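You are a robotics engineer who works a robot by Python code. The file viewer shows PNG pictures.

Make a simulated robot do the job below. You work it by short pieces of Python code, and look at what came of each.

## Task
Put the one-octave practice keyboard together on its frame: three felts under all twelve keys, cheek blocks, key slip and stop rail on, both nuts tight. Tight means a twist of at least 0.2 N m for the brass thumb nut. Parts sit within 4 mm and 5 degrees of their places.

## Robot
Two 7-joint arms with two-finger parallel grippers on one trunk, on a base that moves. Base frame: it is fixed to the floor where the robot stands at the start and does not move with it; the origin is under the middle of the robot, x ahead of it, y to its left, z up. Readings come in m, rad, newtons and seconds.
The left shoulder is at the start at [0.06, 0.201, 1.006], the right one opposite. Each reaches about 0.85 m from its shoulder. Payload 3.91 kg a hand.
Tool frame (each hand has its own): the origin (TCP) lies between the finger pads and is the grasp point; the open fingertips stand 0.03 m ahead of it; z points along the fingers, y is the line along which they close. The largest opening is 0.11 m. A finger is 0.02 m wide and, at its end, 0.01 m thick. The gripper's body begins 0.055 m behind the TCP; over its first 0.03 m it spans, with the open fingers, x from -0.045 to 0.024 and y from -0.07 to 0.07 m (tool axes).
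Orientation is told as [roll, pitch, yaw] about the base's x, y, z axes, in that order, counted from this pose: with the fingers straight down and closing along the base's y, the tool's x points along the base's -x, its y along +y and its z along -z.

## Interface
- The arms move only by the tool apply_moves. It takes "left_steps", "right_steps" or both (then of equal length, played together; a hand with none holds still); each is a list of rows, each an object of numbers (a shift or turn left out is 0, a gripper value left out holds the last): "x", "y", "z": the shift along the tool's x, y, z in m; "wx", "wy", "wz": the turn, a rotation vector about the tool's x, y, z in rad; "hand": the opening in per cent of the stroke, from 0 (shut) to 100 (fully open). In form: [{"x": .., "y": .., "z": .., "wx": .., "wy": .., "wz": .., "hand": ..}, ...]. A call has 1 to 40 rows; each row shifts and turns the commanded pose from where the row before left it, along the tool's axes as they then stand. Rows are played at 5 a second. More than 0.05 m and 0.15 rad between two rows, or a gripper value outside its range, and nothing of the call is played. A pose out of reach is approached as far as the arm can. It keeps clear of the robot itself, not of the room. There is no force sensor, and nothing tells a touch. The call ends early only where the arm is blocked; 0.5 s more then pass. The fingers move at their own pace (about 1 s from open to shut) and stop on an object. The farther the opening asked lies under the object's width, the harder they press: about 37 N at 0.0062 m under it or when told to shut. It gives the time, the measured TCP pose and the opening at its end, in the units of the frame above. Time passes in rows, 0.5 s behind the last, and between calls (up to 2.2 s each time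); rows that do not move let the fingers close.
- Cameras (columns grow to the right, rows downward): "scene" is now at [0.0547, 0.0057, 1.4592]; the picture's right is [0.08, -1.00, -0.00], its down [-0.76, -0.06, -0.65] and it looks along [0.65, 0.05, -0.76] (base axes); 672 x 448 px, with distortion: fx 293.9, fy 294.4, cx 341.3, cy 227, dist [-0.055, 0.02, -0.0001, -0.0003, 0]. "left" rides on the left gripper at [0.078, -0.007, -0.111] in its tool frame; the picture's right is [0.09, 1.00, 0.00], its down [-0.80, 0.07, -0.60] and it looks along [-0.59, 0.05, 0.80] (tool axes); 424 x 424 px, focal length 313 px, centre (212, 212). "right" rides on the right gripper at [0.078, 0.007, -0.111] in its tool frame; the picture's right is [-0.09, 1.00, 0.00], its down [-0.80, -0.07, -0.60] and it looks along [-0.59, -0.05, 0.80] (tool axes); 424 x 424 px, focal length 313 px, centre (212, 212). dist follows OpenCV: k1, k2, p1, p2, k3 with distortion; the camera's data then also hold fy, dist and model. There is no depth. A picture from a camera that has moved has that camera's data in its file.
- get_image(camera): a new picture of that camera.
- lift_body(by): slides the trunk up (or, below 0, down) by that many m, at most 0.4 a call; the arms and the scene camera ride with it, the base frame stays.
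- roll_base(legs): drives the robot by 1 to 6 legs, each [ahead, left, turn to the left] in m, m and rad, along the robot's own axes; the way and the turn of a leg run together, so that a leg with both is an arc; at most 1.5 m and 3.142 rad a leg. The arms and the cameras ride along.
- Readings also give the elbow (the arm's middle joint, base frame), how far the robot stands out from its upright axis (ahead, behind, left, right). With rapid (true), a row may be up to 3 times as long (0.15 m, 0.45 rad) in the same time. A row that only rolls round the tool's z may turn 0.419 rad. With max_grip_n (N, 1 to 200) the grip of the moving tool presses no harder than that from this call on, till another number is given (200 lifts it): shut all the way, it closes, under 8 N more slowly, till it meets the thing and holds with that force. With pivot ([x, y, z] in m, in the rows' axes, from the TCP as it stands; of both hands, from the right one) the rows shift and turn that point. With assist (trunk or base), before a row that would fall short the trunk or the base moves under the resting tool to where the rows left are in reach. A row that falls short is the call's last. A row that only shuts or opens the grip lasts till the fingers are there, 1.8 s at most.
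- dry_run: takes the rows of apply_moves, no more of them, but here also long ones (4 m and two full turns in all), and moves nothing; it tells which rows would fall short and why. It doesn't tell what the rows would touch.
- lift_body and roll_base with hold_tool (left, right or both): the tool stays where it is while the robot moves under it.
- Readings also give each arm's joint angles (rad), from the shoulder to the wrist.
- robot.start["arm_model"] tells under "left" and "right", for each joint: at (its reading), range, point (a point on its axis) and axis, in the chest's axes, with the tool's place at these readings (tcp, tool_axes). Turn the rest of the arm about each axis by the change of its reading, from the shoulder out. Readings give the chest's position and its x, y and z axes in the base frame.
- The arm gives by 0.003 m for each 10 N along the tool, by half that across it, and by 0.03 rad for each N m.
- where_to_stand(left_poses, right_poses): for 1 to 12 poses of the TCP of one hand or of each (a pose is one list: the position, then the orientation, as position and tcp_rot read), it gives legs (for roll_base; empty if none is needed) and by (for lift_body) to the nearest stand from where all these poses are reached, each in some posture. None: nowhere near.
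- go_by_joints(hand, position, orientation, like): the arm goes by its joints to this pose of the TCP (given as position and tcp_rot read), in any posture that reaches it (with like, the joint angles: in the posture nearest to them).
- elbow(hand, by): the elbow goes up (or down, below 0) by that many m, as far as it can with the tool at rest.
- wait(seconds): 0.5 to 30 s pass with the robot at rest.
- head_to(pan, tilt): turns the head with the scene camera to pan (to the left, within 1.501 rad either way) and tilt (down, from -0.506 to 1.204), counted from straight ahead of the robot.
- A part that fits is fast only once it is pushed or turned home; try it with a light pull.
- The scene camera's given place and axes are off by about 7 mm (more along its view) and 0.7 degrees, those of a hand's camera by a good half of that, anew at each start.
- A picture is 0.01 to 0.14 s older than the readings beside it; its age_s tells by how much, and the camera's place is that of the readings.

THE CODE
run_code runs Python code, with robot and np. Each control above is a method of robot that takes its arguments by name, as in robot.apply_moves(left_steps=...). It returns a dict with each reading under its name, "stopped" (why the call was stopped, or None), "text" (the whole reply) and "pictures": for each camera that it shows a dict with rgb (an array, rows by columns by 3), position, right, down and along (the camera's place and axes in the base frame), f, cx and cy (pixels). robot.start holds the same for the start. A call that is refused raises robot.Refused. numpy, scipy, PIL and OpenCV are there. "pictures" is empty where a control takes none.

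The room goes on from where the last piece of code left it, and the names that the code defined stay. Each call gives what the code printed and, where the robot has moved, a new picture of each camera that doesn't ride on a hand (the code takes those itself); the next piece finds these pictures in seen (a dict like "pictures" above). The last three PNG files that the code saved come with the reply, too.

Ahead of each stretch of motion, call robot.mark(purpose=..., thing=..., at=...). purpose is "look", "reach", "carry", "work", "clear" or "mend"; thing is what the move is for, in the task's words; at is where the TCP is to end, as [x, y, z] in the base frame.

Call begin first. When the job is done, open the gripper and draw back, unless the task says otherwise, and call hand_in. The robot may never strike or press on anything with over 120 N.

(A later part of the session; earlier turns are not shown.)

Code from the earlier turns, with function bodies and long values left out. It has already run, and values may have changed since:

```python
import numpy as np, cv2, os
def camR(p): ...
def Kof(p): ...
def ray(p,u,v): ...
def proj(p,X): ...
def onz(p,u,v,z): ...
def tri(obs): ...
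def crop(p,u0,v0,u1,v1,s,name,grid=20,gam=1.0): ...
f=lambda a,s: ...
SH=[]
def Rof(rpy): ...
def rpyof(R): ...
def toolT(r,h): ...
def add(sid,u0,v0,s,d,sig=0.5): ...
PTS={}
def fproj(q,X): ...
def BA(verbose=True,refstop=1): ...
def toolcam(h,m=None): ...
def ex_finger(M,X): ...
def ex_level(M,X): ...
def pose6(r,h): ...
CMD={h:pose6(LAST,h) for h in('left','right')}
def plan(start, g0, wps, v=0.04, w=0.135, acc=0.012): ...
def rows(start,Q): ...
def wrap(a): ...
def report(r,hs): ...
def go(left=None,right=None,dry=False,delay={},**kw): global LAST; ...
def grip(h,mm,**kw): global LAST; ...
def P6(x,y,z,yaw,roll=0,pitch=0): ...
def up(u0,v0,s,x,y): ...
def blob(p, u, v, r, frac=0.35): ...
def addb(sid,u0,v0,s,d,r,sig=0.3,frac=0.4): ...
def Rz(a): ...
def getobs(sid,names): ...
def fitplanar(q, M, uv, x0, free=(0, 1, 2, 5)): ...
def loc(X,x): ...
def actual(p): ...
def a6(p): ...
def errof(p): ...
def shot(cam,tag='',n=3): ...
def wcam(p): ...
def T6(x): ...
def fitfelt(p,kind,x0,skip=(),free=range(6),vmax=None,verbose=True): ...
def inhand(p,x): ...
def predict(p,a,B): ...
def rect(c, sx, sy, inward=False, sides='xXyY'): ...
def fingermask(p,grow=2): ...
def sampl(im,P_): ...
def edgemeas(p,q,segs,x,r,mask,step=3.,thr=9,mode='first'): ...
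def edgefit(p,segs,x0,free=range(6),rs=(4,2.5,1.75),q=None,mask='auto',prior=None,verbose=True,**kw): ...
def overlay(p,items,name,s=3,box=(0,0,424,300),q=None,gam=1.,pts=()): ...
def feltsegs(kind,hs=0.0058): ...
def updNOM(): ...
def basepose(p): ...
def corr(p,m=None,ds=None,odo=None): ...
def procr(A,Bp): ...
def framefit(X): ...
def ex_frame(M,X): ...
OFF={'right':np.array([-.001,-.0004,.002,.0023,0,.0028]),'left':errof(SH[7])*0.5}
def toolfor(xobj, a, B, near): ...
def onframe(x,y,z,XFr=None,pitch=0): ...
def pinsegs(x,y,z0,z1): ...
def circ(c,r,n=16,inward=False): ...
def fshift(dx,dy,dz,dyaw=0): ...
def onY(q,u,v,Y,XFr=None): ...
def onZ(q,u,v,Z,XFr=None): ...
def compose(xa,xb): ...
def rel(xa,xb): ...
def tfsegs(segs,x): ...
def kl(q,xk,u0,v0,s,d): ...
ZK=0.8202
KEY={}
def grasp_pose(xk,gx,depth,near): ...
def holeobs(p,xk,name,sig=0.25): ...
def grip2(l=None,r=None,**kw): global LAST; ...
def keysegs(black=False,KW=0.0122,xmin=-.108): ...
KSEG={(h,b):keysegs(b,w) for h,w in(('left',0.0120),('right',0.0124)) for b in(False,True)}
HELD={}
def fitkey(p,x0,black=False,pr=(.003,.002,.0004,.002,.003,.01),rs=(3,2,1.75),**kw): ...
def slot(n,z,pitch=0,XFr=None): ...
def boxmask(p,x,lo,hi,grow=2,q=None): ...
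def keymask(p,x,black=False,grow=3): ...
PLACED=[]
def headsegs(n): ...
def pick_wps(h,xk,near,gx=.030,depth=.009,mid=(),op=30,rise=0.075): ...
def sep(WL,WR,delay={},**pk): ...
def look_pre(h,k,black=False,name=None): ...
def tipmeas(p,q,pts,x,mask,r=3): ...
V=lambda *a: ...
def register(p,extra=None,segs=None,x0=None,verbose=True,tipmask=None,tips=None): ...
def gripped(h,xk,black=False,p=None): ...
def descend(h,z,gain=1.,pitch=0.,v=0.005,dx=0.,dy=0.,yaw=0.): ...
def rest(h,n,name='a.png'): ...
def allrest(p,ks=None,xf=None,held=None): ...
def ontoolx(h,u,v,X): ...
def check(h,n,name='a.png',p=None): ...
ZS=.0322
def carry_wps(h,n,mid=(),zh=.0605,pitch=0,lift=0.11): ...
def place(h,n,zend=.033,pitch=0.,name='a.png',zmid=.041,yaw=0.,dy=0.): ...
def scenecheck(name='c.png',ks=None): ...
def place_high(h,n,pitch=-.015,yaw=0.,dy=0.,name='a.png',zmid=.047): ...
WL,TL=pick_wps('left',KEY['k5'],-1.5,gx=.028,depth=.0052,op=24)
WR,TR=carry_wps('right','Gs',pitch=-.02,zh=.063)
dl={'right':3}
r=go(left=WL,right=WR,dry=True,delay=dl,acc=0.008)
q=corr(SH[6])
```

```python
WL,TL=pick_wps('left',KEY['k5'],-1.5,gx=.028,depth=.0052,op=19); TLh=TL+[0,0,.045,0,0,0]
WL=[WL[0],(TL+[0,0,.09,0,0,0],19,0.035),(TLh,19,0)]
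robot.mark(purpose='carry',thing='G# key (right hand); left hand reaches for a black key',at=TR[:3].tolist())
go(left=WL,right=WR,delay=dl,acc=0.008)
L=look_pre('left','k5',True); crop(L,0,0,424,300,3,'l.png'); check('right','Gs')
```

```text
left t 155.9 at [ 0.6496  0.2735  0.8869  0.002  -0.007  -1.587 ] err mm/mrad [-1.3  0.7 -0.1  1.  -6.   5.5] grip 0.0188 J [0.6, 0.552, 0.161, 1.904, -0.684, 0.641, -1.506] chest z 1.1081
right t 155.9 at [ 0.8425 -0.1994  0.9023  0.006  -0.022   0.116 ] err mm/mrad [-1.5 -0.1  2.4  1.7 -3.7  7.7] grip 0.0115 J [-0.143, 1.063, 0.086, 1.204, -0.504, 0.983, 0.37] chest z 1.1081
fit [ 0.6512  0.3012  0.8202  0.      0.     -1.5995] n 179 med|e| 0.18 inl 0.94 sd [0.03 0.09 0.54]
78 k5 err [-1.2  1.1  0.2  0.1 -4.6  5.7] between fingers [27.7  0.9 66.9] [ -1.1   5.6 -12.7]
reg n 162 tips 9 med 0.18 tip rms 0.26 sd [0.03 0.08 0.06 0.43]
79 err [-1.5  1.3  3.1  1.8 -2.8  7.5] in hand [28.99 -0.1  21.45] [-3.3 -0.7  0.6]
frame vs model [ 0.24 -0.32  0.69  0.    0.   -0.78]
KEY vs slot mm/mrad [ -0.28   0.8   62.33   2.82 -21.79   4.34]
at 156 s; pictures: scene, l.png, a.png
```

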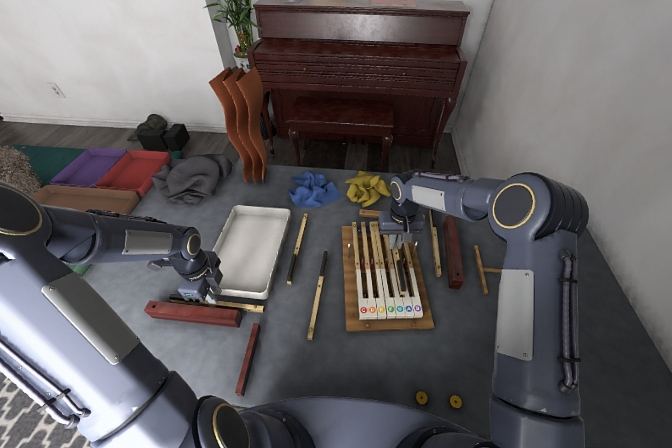

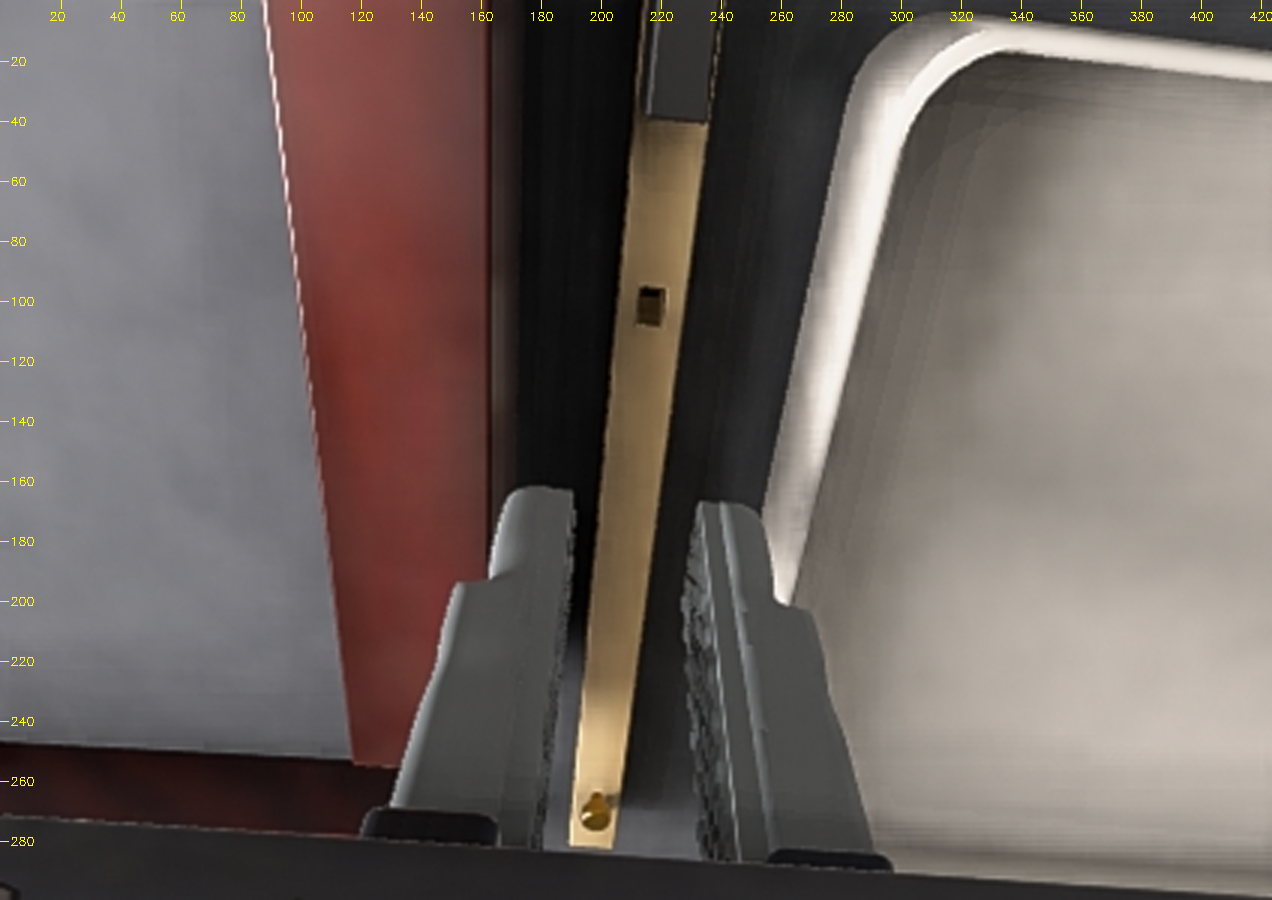

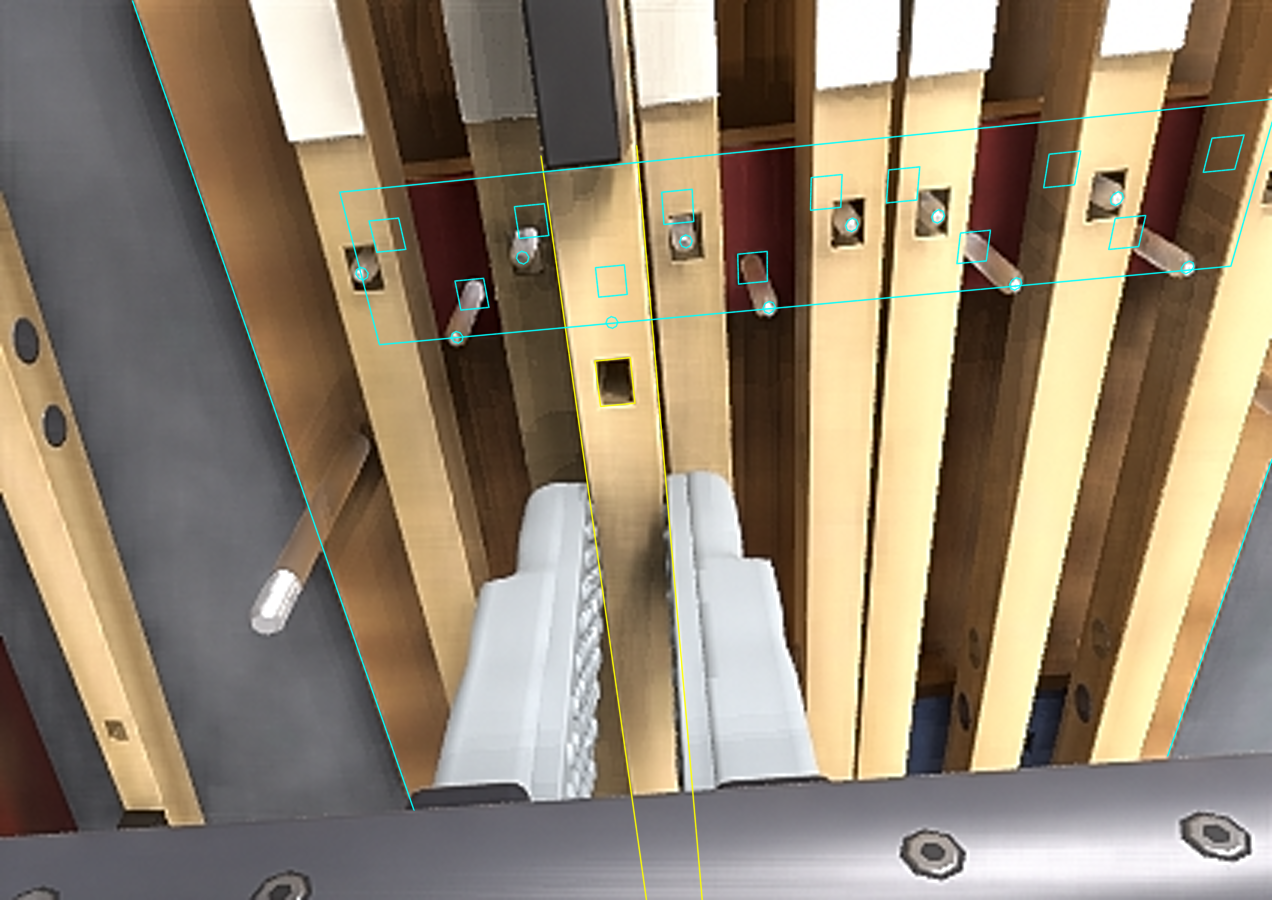

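```python
q=wcam(L); xk=KEY['k5']
kl(q,xk,0,0,3,dict(cheekEdge=(490,450,.0274),cheekOther=(319,480,.0274),trayOuter=(770,480,.02),trayOuterHi=(770,480,.035),trayIn=(822,480,.03)))
ok=place_high('right','Gs',pitch=-.02,yaw=.003,dy=.0003)
scenecheck();
```

```text
cheekEdge [ 18.3 -25.6  27.4]; cheekOther [ 27.  -54.9  27.4]; trayOuter [22.5 24.2 20. ]; trayOuterHi [15.1 21.1 35. ]; trayIn [16.7 30.9 30. ]; 
right t 157.4 at [ 0.8422 -0.1972  0.8868  0.006  -0.02    0.116 ] err mm/mrad [-2.   2.4  2.3  3.  -2.6  8.6] grip 0.0115 J [-0.138, 1.087, 0.079, 1.206, -0.51, 0.955, 0.372] chest z 1.1081
reg n 140 tips 10 med 0.17 tip rms 0.32 sd [0.04 0.08 0.06 0.47]
80 err [-2.2  2.4  2.9  2.  -2.   7.7] in hand [29.   -0.11 21.45] [-3.3 -0.7  0.7]
frame vs model [-0.14  1.17 -0.4   0.    0.   -1.82]
KEY vs slot mm/mrad [ -0.21   0.26  47.91   1.65 -20.09   4.82]
right t 159.0 at [ 0.8429 -0.1971  0.8776  0.001  -0.018   0.111 ] err mm/mrad [-1.5  2.5  2.8 -1.1 -0.6  5. ] grip 0.0115 J [-0.138, 1.108, 0.072, 1.197, -0.511, 0.946, 0.379] chest z 1.1081
reg n 116 tips 9 med 0.14 tip rms 0.23 sd [0.03 0.07 0.06 0.47]
81 err [-2.1  2.   3.4 -0.9  0.7  3.8] in hand [29.03 -0.24 21.45] [-3.3 -0.7  3.4]
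frame vs model [-0.13  0.48 -0.14  0.    0.   -1.88]
KEY vs slot mm/mrad [ -0.13   0.43  38.6   -2.18 -17.38   2.35]
wanted z 0.0382486149223369
at 159 s; pictures: scene, a.png, c.png
```

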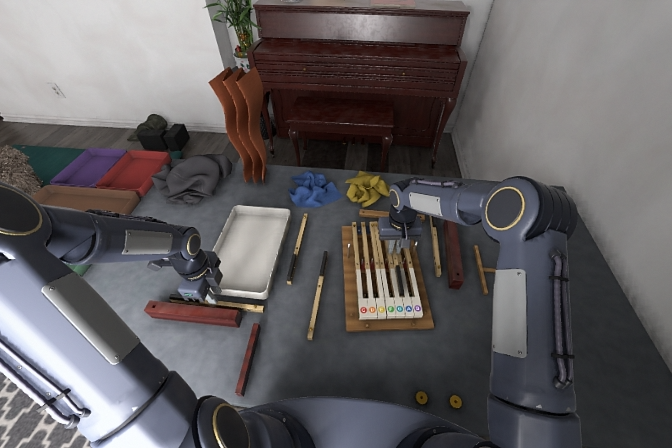

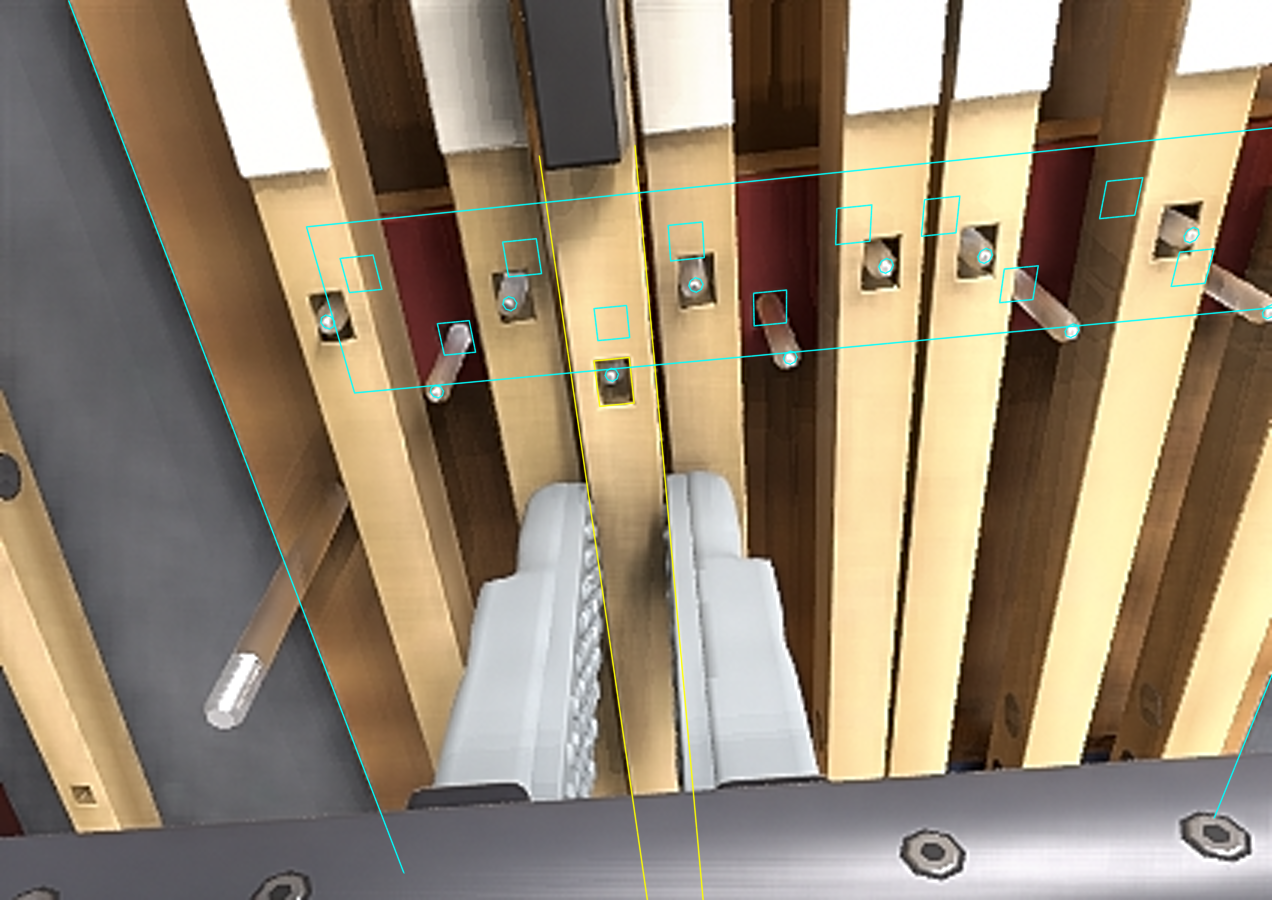

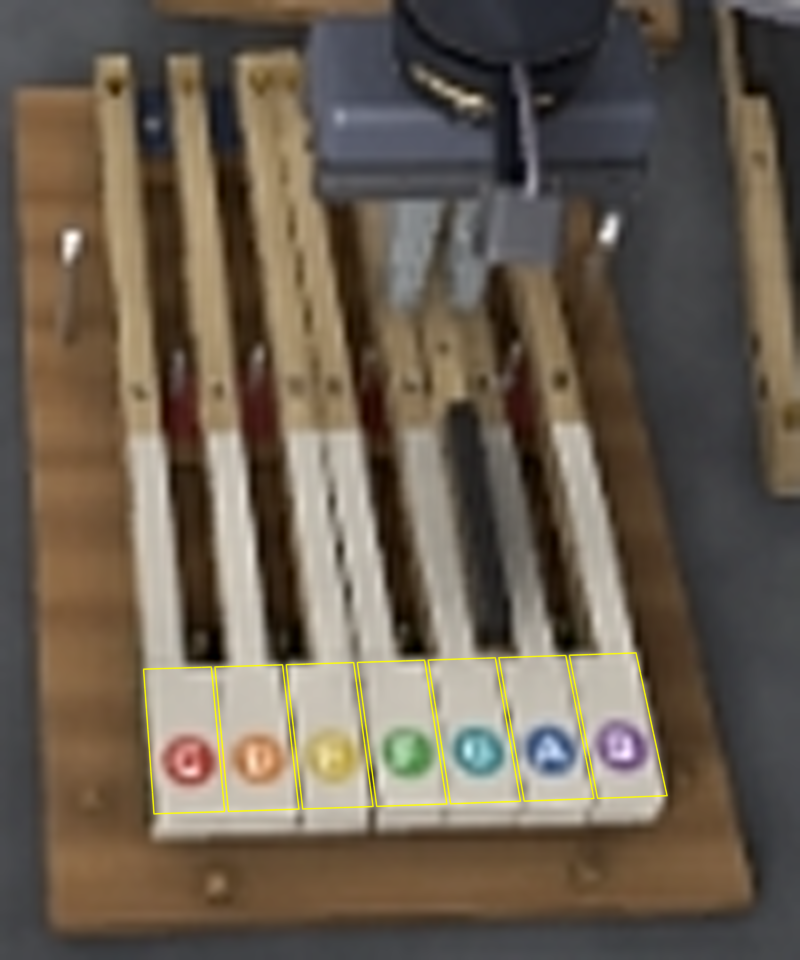

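```python
e=errof(L); TL=grasp_pose(KEY['k5'],.028,.0055,-1.5)-(e*0.7+OFF['left']*.3)+[.0004,0,0,0,0,0]
robot.mark(purpose='clear',thing='G# key',at=CMD['right'][:3].tolist())
grip('right',17); p=rest('right','Gs','b.png'); allrest(p,['G','Gs','A'])
robot.mark(purpose='reach',thing='black key',at=TL[:3].tolist())
go(left=[(TL+[0,0,.035,0,0,0],19,0.005),(TL,19,0)],v=0.015,acc=0.005); L=look_pre('left','k5',True); scenecheck();
```

```text
right t 160.2 at [ 0.8423 -0.1977  0.8781  0.001  -0.017   0.111 ] err mm/mrad [-2.1  1.9  3.3 -1.1  0.4  5. ] grip 0.0172 J [-0.138, 1.108, 0.072, 1.196, -0.51, 0.948, 0.377] chest z 1.1081
83 REST vs slot [ 0.66  0.06 32.2   0.    0.    7.44]
G [ 0.32  0.26 15.79] n 127 med 0.43
Gs [0.66 0.06 7.44] n 148 med 0.42
A [ 0.02  0.19 -3.34] n 130 med 0.4
left t 161.8 at [ 0.6521  0.272   0.8408 -0.001  -0.001  -1.593 ] err mm/mrad [ 0.4 -0.2 -0.7 -1.2 -4.  10.8] grip 0.0188 J [0.576, 0.675, 0.093, 1.883, -0.766, 0.536, -1.44] chest z 1.1081
fit [ 0.6512  0.3008  0.8202  0.      0.     -1.5974] n 165 med|e| 0.1 inl 0.97 sd [0.02 0.08 0.46]
84 k5 err [-0.1  0.3 -0.8 -0.7 -3.2 10.3] between fingers [28.3 -1.  20.5] [ 0.5  0.2 -4. ]
at 162 s; pictures: scene, b.png, l.png, c.png
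```

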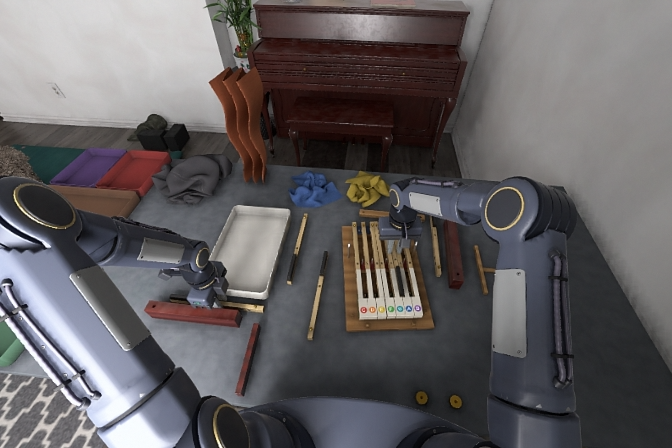

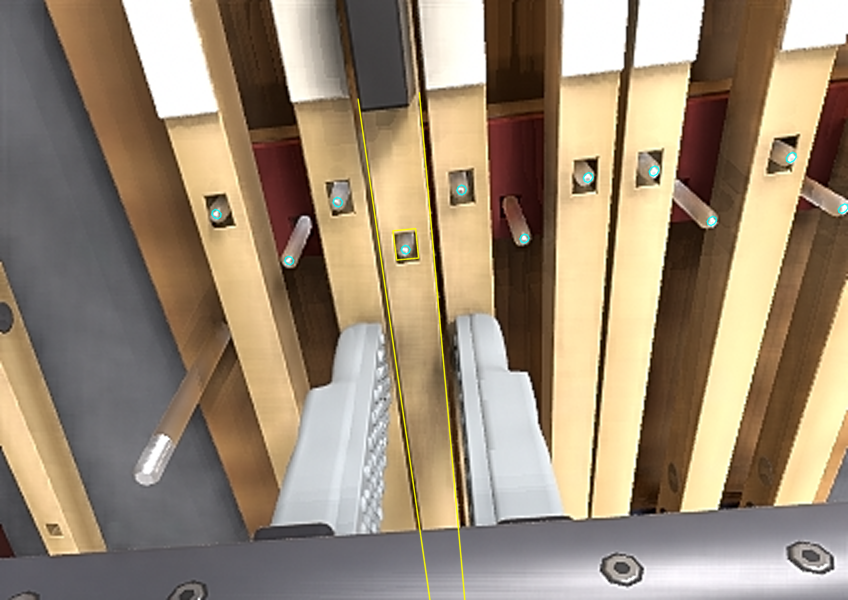

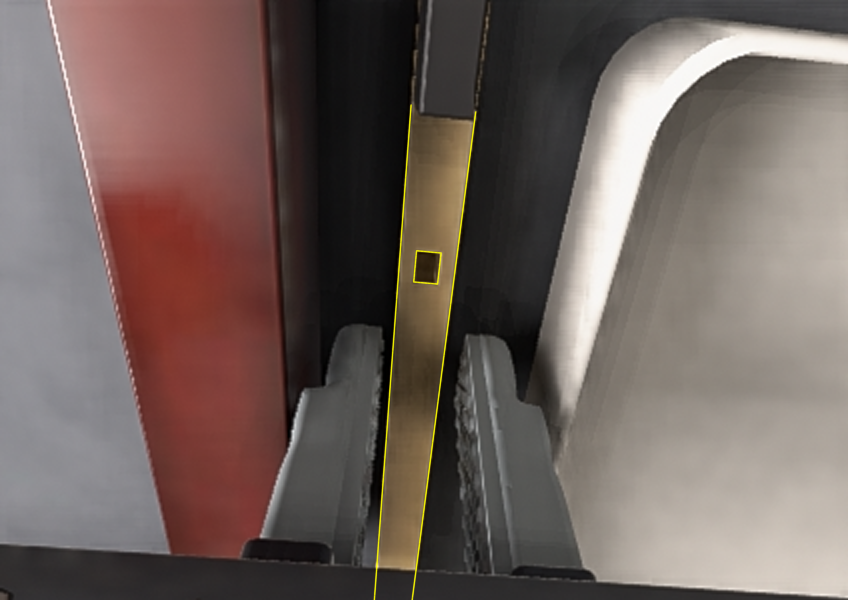

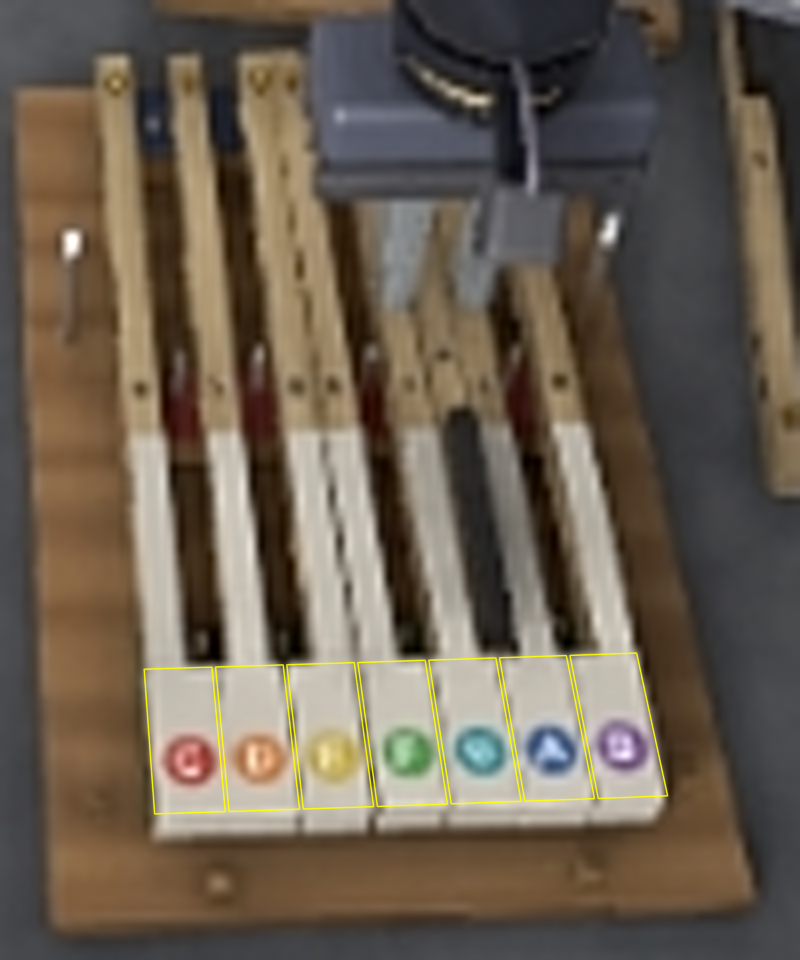

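```python
robot.mark(purpose='reach',thing='black key',at=CMD['left'][:3].tolist())
grip('left',0,max_grip_n=20); L=gripped('left',KEY['k5'],True)
for sid in(42,44,79):
    x,_=edgefit(SH[sid],KSEG[SH[sid]['cam'],True],KEY['k3'],free=(0,1,5),rs=(6,4,2,1.75))
KEY['k3']=edgefit(SH[42],KSEG['left',True],KEY['k3'],free=(0,1,5),rs=(6,4,2,1.75),verbose=False)[0]
zc_=PTS['chRh'][2]; print(PTS['chRh'],PTS['chLh'])
q=corr(SH[5])
for n,xy in dict(nl=(1162,198),nr=(1015,203),fl=(1146,578),fr=(1016,585)).items(): print(n,onz(q,*up(80,180,7,*xy),zc_))
q=corr(SH[6])
for n,xy in dict(fl=(668,97),fr=(720,98),nl=(697,481),nr=(772,486)).items(): print(n,onz(q,*up(335,200,6,*xy),zc_))
q=wcam(SH[42]); print('cheek bottom edge',onz(q,*up(0,0,3,80,815),.8005),onz(q,*up(0,0,3,8,0),.8005))
```

```text
left t 163.3 at [ 0.6506  0.2723  0.8402  0.003  -0.003  -1.604 ] err mm/mrad [-1.1  0.1 -1.3  2.8 -6.  -0.2] grip 0.0116 J [0.579, 0.674, 0.096, 1.885, -0.768, 0.534, -1.45] chest z 1.1081
fit [ 0.6511  0.3006  0.8202  0.      0.     -1.6   ] n 94 med|e| 0.13 inl 0.99 sd [0.02 0.09 0.65]
86 in hand [27.8182 -0.1987 20.7799] [-2.   1.8  3.4]
fit [ 0.9435 -0.34    0.8202  0.      0.      3.1013] n 173 med|e| 0.14 inl 0.92 sd [0.12 0.04 0.45]
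fit [ 0.9424 -0.3397  0.8202  0.      0.      3.0993] n 166 med|e| 0.12 inl 0.87 sd [0.05 0.04 0.46]
fit [ 0.9424 -0.3403  0.8202  0.      0.      3.1008] n 98 med|e| 0.14 inl 0.95 sd [0.33 0.06 0.89]
[ 0.7778 -0.3776  0.8488] [0.6116 0.4323 0.8488]
nl [ 0.7573 -0.3622  0.8488]
nr [ 0.7556 -0.3905  0.8488]
fl [ 0.8593 -0.3695  0.8488]
fr [ 0.8585 -0.3981  0.8488]
fl [ 1.0006 -0.3779  0.8488]
fr [ 1.0023 -0.4068  0.8488]
nl [ 0.7565 -0.3552  0.8488]
nr [ 0.7563 -0.3898  0.8488]
cheek bottom edge [ 1.0067 -0.381   0.8005] [ 0.7901 -0.3647  0.8005]
at 163 s; pictures: scene
```

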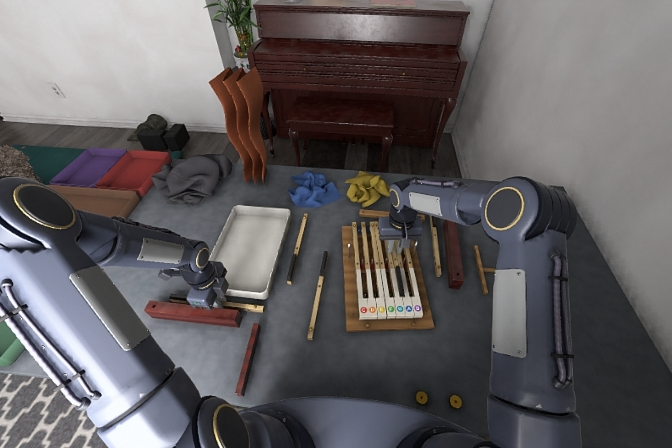

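```python
KEY['k3']=np.array([0.9426,-0.3399,ZK,0,0,3.1005])
OFF['right']=np.array([-.0014,.0010,.0024,0,-.001,.003]); OFF['left']=np.array([-.0004,.0012,.0002,-.001,-.001,0.002])
WR,TR=pick_wps('right',KEY['k3'],-3.1,gx=.028,depth=.0052,op=23,rise=.09); WL,TL=carry_wps('left','Cs',pitch=-.02,zh=.063,lift=.12)
dl={'left':8}; d=sep(WL,WR,dl,acc=0.008); r=go(left=WL,right=WR,dry=True,delay=dl,acc=0.008)
if 'fall short' not in r['text'] and d>0.22:
    robot.mark(purpose='carry',thing='C# key (left hand); right hand reaches for a black key',at=TL[:3].tolist())
    go(left=WL,right=WR,delay=dl,acc=0.008)
    look_pre('right','k3',True); check('left','Cs')
```

```text
least hand distance 0.238 row 26 of 33
33 rows: every row is in reach
left t 171.1 at [ 0.8305 -0.1008  0.9033  0.001  -0.02    0.108 ] err mm/mrad [-0.5  3.1  1.3 -2.1  0.8  0.7] grip 0.0115 J [-0.374, 1.15, -0.047, 1.134, -0.356, 0.988, 0.675] chest z 1.1075
right t 171.1 at [ 0.9135 -0.3387  0.8413 -0.003  -0.001   3.102 ] err mm/mrad [-2.5  1.   1.7 -3.  -2.   4.5] grip 0.0234 J [-0.133, 1.351, -0.644, 0.752, 0.316, 1.1, 3.005] chest z 1.1075
fit [ 0.9415 -0.3392  0.8202  0.      0.      3.0962] n 152 med|e| 0.53 inl 0.46 sd [0.08 0.04 1.08]
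87 k3 err [-3.2  1.   3.  -3.3 -1.3  3.3] between fingers [28.7 -0.7 22.4] [ 3.3  0.3 -4.6]
reg n 84 tips 7 med 0.12 tip rms 0.16 sd [0.04 0.11 0.07 0.73]
88 err [ 0.3  3.2  1.  -4.1 -0.6  0.4] in hand [27.81 -0.07 20.78] [-2.1  1.8 -0.6]
frame vs model [0.53 0.52 0.78 0.   0.   0.07]
KEY vs slot mm/mrad [  0.35   1.53  63.04  -3.11 -19.54  -5.76]
at 171 s; pictures: scene, r.png, a.png
```

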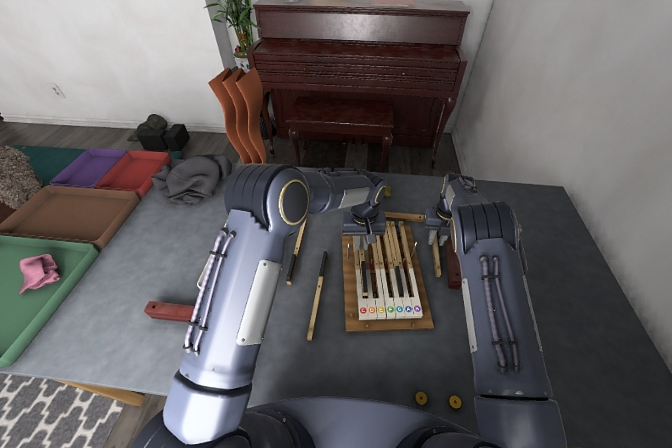

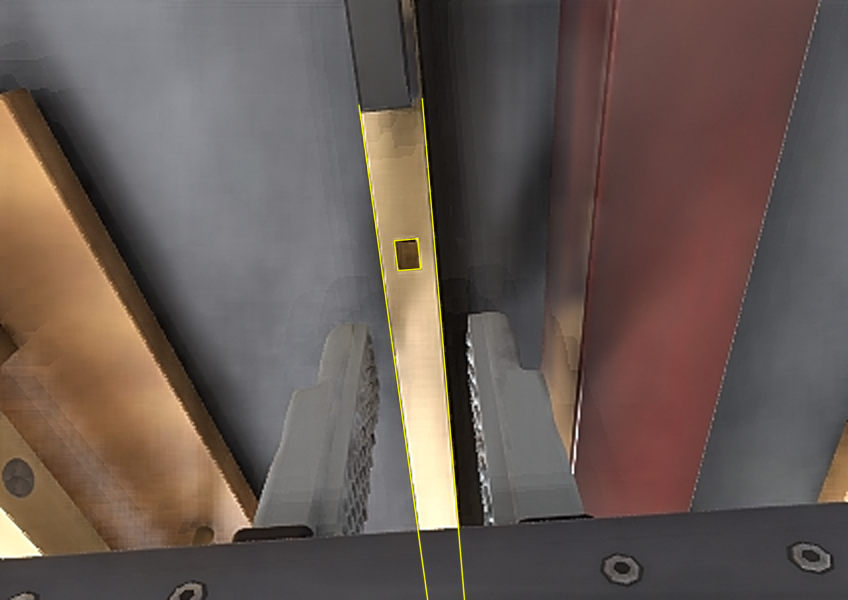

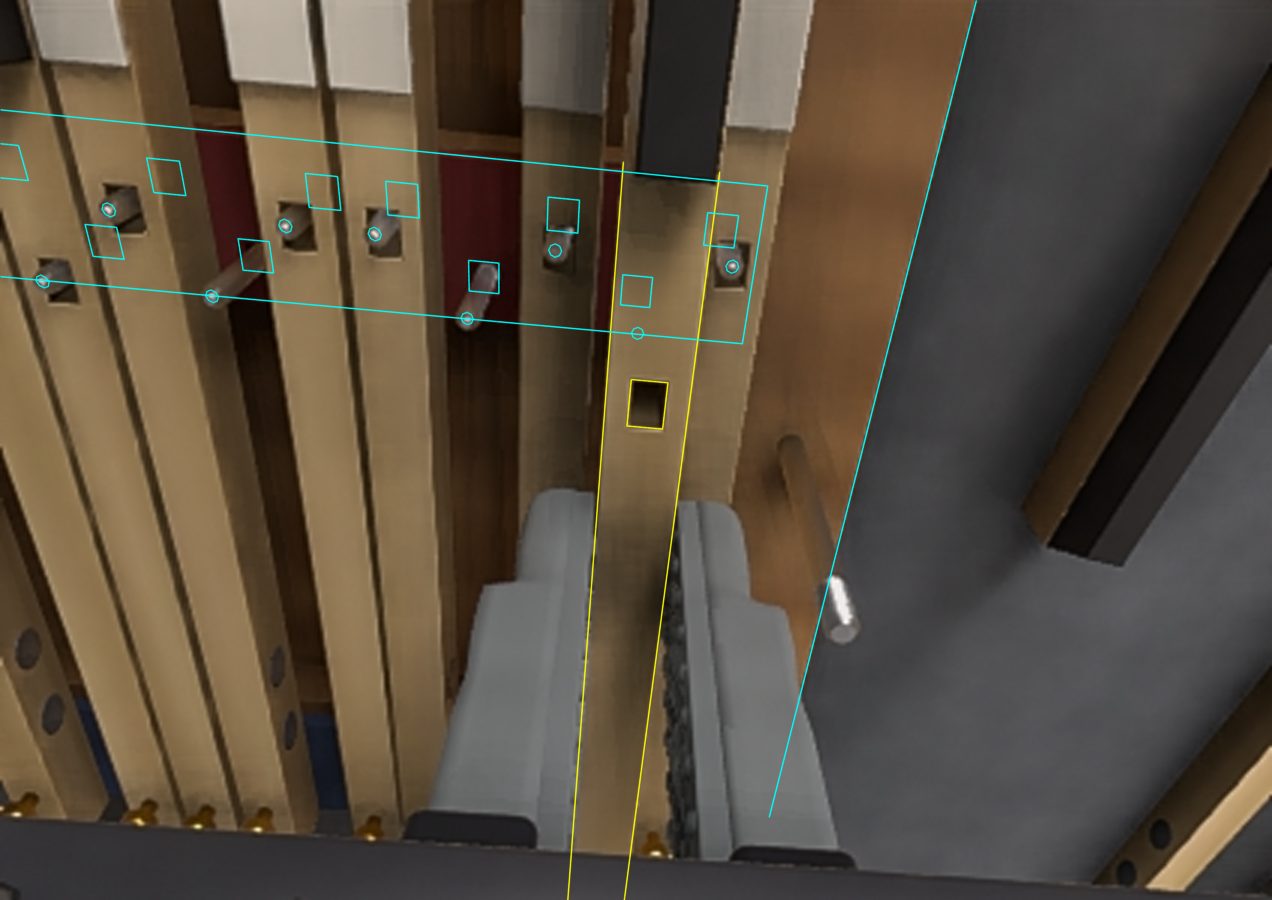

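```python
ok=place_high('left','Cs',pitch=-.02,yaw=.001,dy=.0001)
r=HELD['left']['r']
if ok and abs(r[1]-.102*r[5])<.0012:
    robot.mark(purpose='clear',thing='C# key (left hand lets go); right hand grips a black key',at=CMD['left'][:3].tolist())
    grip2(17,0,max_grip_n=20); p=rest('left','Cs','b.png'); Rr=gripped('right',KEY['k3'],True)
scenecheck();
```

```text
left t 172.0 at [ 0.8302 -0.1035  0.8966  0.     -0.021   0.118 ] err mm/mrad [-0.6  1.2 -0.4 -4.5 -0.   6.3] grip 0.0115 J [-0.375, 1.162, -0.051, 1.129, -0.354, 0.983, 0.686] chest z 1.1075
reg n 88 tips 7 med 0.12 tip rms 0.18 sd [0.04 0.1  0.07 0.66]
89 err [ 0.2  1.4  0.2 -5.1  0.2  4.5] in hand [27.81 -0.05 20.78] [-2.1  1.8  2.6]
frame vs model [ 0.35 -0.73 -0.4   0.    0.   -0.03]
KEY vs slot mm/mrad [ -0.02  -0.04  58.41  -2.64 -19.01   6.02]
left t 173.3 at [ 0.8315 -0.1023  0.8861  0.     -0.021   0.118 ] err mm/mrad [ 0.7  2.5  0.5 -5.8  0.5  9.9] grip 0.0115 J [-0.368, 1.183, -0.054, 1.129, -0.356, 0.962, 0.686] chest z 1.1075
reg n 86 tips 7 med 0.11 tip rms 0.14 sd [0.04 0.09 0.07 0.64]
90 err [ 0.3  2.4  0.4 -6.7  1.1  8.8] in hand [27.87 -0.   20.78] [-2.1  1.8  1.7]
frame vs model [ 0.31  0.18  0.36  0.    0.   -0.16]
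KEY vs slot mm/mrad [  0.24   0.02  46.47  -2.94 -18.53   5.95]
left t 174.3 at [ 0.8293 -0.1026  0.879   0.007  -0.021   0.11  ] err mm/mrad [-1.3  2.3  0.9 -0.4  1.2  5.6] grip 0.0115 J [-0.37, 1.197, -0.058, 1.126, -0.361, 0.955, 0.684] chest z 1.1075
reg n 87 tips 7 med 0.13 tip rms 0.22 sd [0.04 0.1  0.07 0.7 ]
91 err [-1.   2.2  0.5 -0.7  2.7  4.7] in hand [27.92 -0.   20.78] [-2.1  1.8  2.2]
frame vs model [ 0.06 -0.06  0.34  0.    0.    0.72]
KEY vs slot mm/mrad [ -1.07   0.41  39.08   4.56 -17.75  -2.21]
wanted z 0.038920123742102866
left t 176.5 at [ 0.8295 -0.1022  0.8793  0.007  -0.022   0.11  ] err mm/mrad [-1.1  2.7  1.2 -0.4  0.2  5.6] grip 0.0172 J [-0.37, 1.197, -0.059, 1.127, -0.361, 0.953, 0.686] chest z 1.1075
right t 176.5 at [ 0.9137 -0.3387  0.8412  0.      0.003   3.101 ] err mm/mrad [-2.3  1.   1.6  0.   2.   3.5] grip 0.0119 J [-0.134, 1.349, -0.646, 0.757, 0.314, 1.093, 3.005] chest z 1.1075
92 REST vs slot [-0.96 -0.24 32.2   0.    0.    0.88]
fit [ 0.9418 -0.3397  0.8202  0.      0.      3.1024] n 89 med|e| 0.35 inl 0.71 sd [0.09 0.04 1.11]
93 in hand [28.5231 -0.3259 22.7976] [ 0.6 -3.4  1. ]
at 176 s; pictures: scene, a.png, b.png, c.png
```

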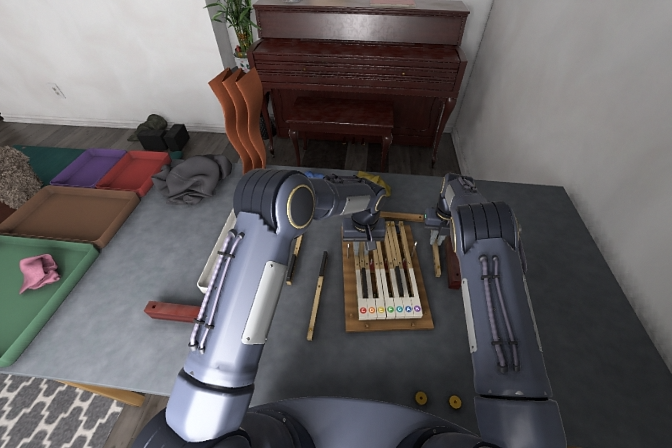

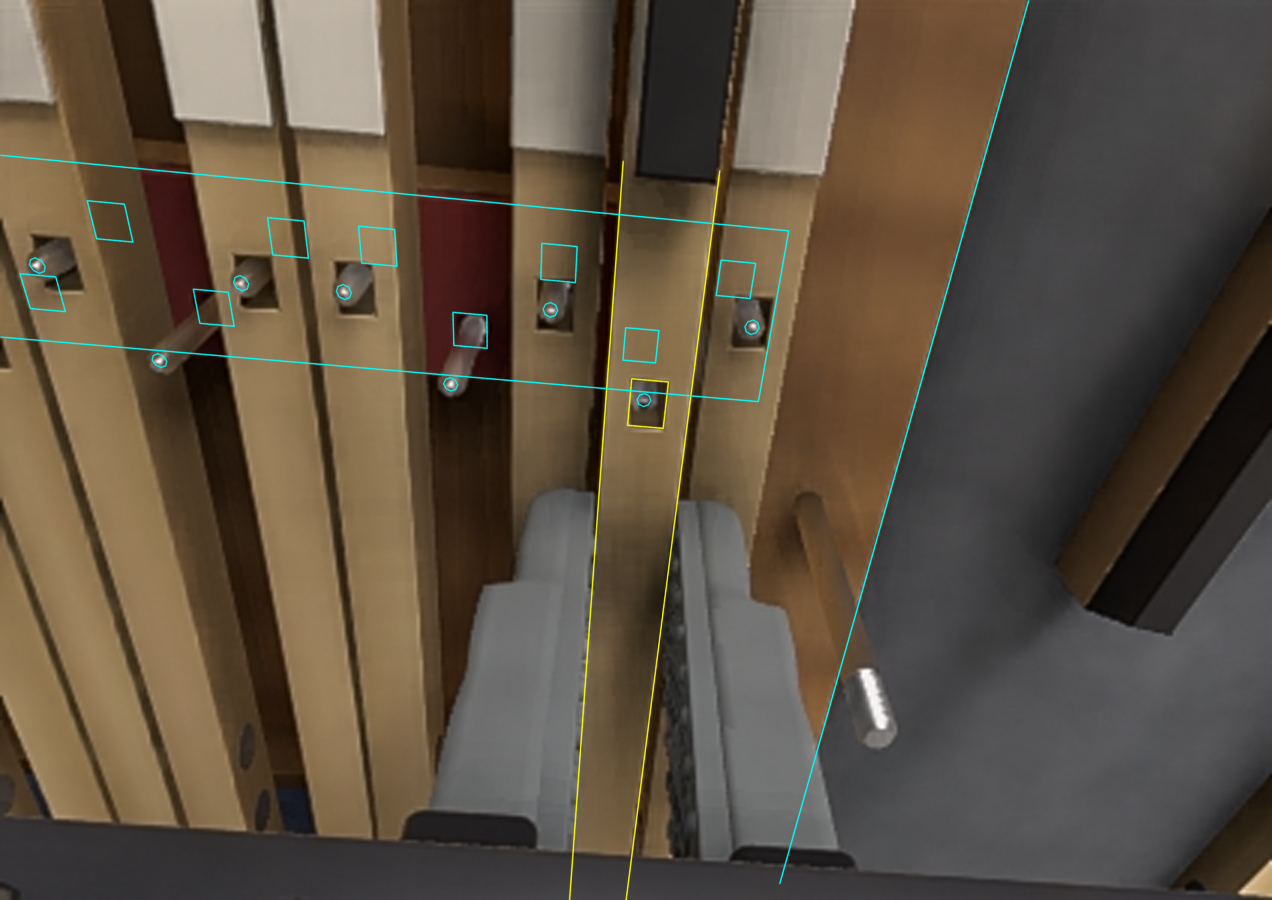

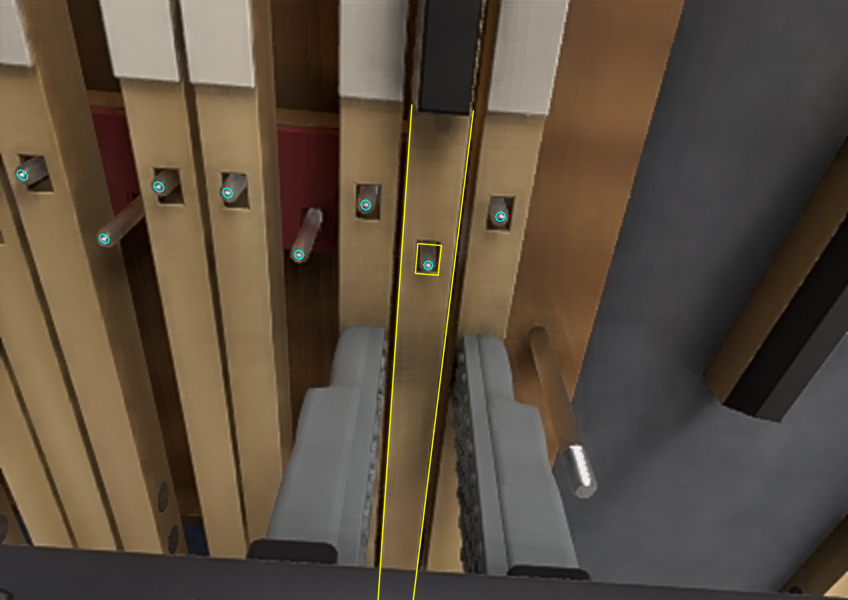

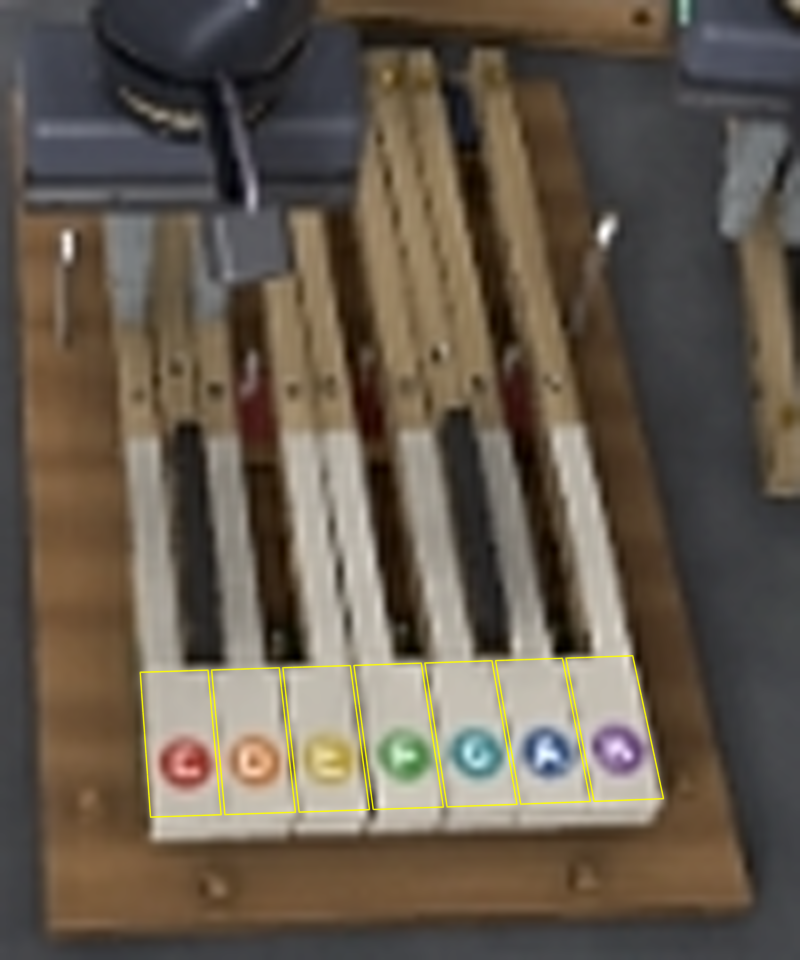

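```python
KEY['k2'],_=edgefit(SH[62],KSEG['left',True],KEY['k2'],free=(0,1,5),rs=(6,4,2,1.75))
q=wcam(SH[62]); print('tray',[loc(onz(q,*up(0,0,2,*xy),z),KEY['k2']).round(4) for xy,z in(((2,140),.805),((112,535),.805))])
WL,TL=pick_wps('left',KEY['k2'],0,gx=.028,depth=.005,op=22); WR,TR=carry_wps('right','As',pitch=-.02,zh=.063,lift=.12)
dl={'right':1}; d=sep(WL,WR,dl,acc=0.008); r=go(left=WL,right=WR,dry=True,delay=dl,acc=0.008)
if 'fall short' not in r['text'] and d>0.22 and loc(onz(q,*up(0,0,2,2,140),.805),KEY['k2'])[1]>0.034:
    robot.mark(purpose='carry',thing='A# key (right hand); left hand reaches for a black key',at=TR[:3].tolist())
    go(left=WL,right=WR,delay=dl,acc=0.008)
    look_pre('left','k2',True); check('right','As')
```

```text
fit [ 0.8522  0.097   0.8202  0.      0.     -0.0277] n 141 med|e| 0.13 inl 0.99 sd [0.09 0.02 0.66]
tray [array([ 0.0274,  0.0493, -0.0152]), array([-0.0935,  0.0501, -0.0152])]
least hand distance 0.25 row 0 of 34
34 rows: every row is in reach
left t 183.7 at [ 0.879   0.0968  0.8413 -0.002   0.004  -0.022 ] err mm/mrad [-1.6  1.8 -0.7 -3.   3.   7.7] grip 0.0211 J [0.028, 1.178, -0.019, 1.023, -0.407, 0.967, 0.183] chest z 1.1068
right t 183.7 at [ 0.8436 -0.2247  0.9035 -0.002  -0.015   0.111 ] err mm/mrad [-3.   1.1  1.8 -1.4  0.6  2.2] grip 0.0118 J [-0.187, 1.037, -0.073, 1.22, -0.351, 0.953, 0.246] chest z 1.1068
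fit [ 0.853   0.0976  0.8202  0.      0.     -0.0259] n 160 med|e| 0.11 inl 0.99 sd [0.07 0.02 0.54]
95 k2 err [-1.4  2.2 -0.3 -3.   2.1  7.2] between fingers [26.2 -0.2 21.5] [ 2.  -3.1 -3.3]
reg n 75 tips 7 med 0.1 tip rms 0.2 sd [0.05 0.12 0.08 0.84]
96 err [-3.6  1.3  2.4 -1.4  2.1  1.1] in hand [28.7  -0.1  22.79] [ 0.6 -3.4 -0.7]
frame vs model [-0.7   0.67  0.34  0.    0.   -2.24]
KEY vs slot mm/mrad [ -1.6    0.42  62.7   -1.42 -16.91  -1.36]
at 184 s; pictures: scene, l.png, a.png
```

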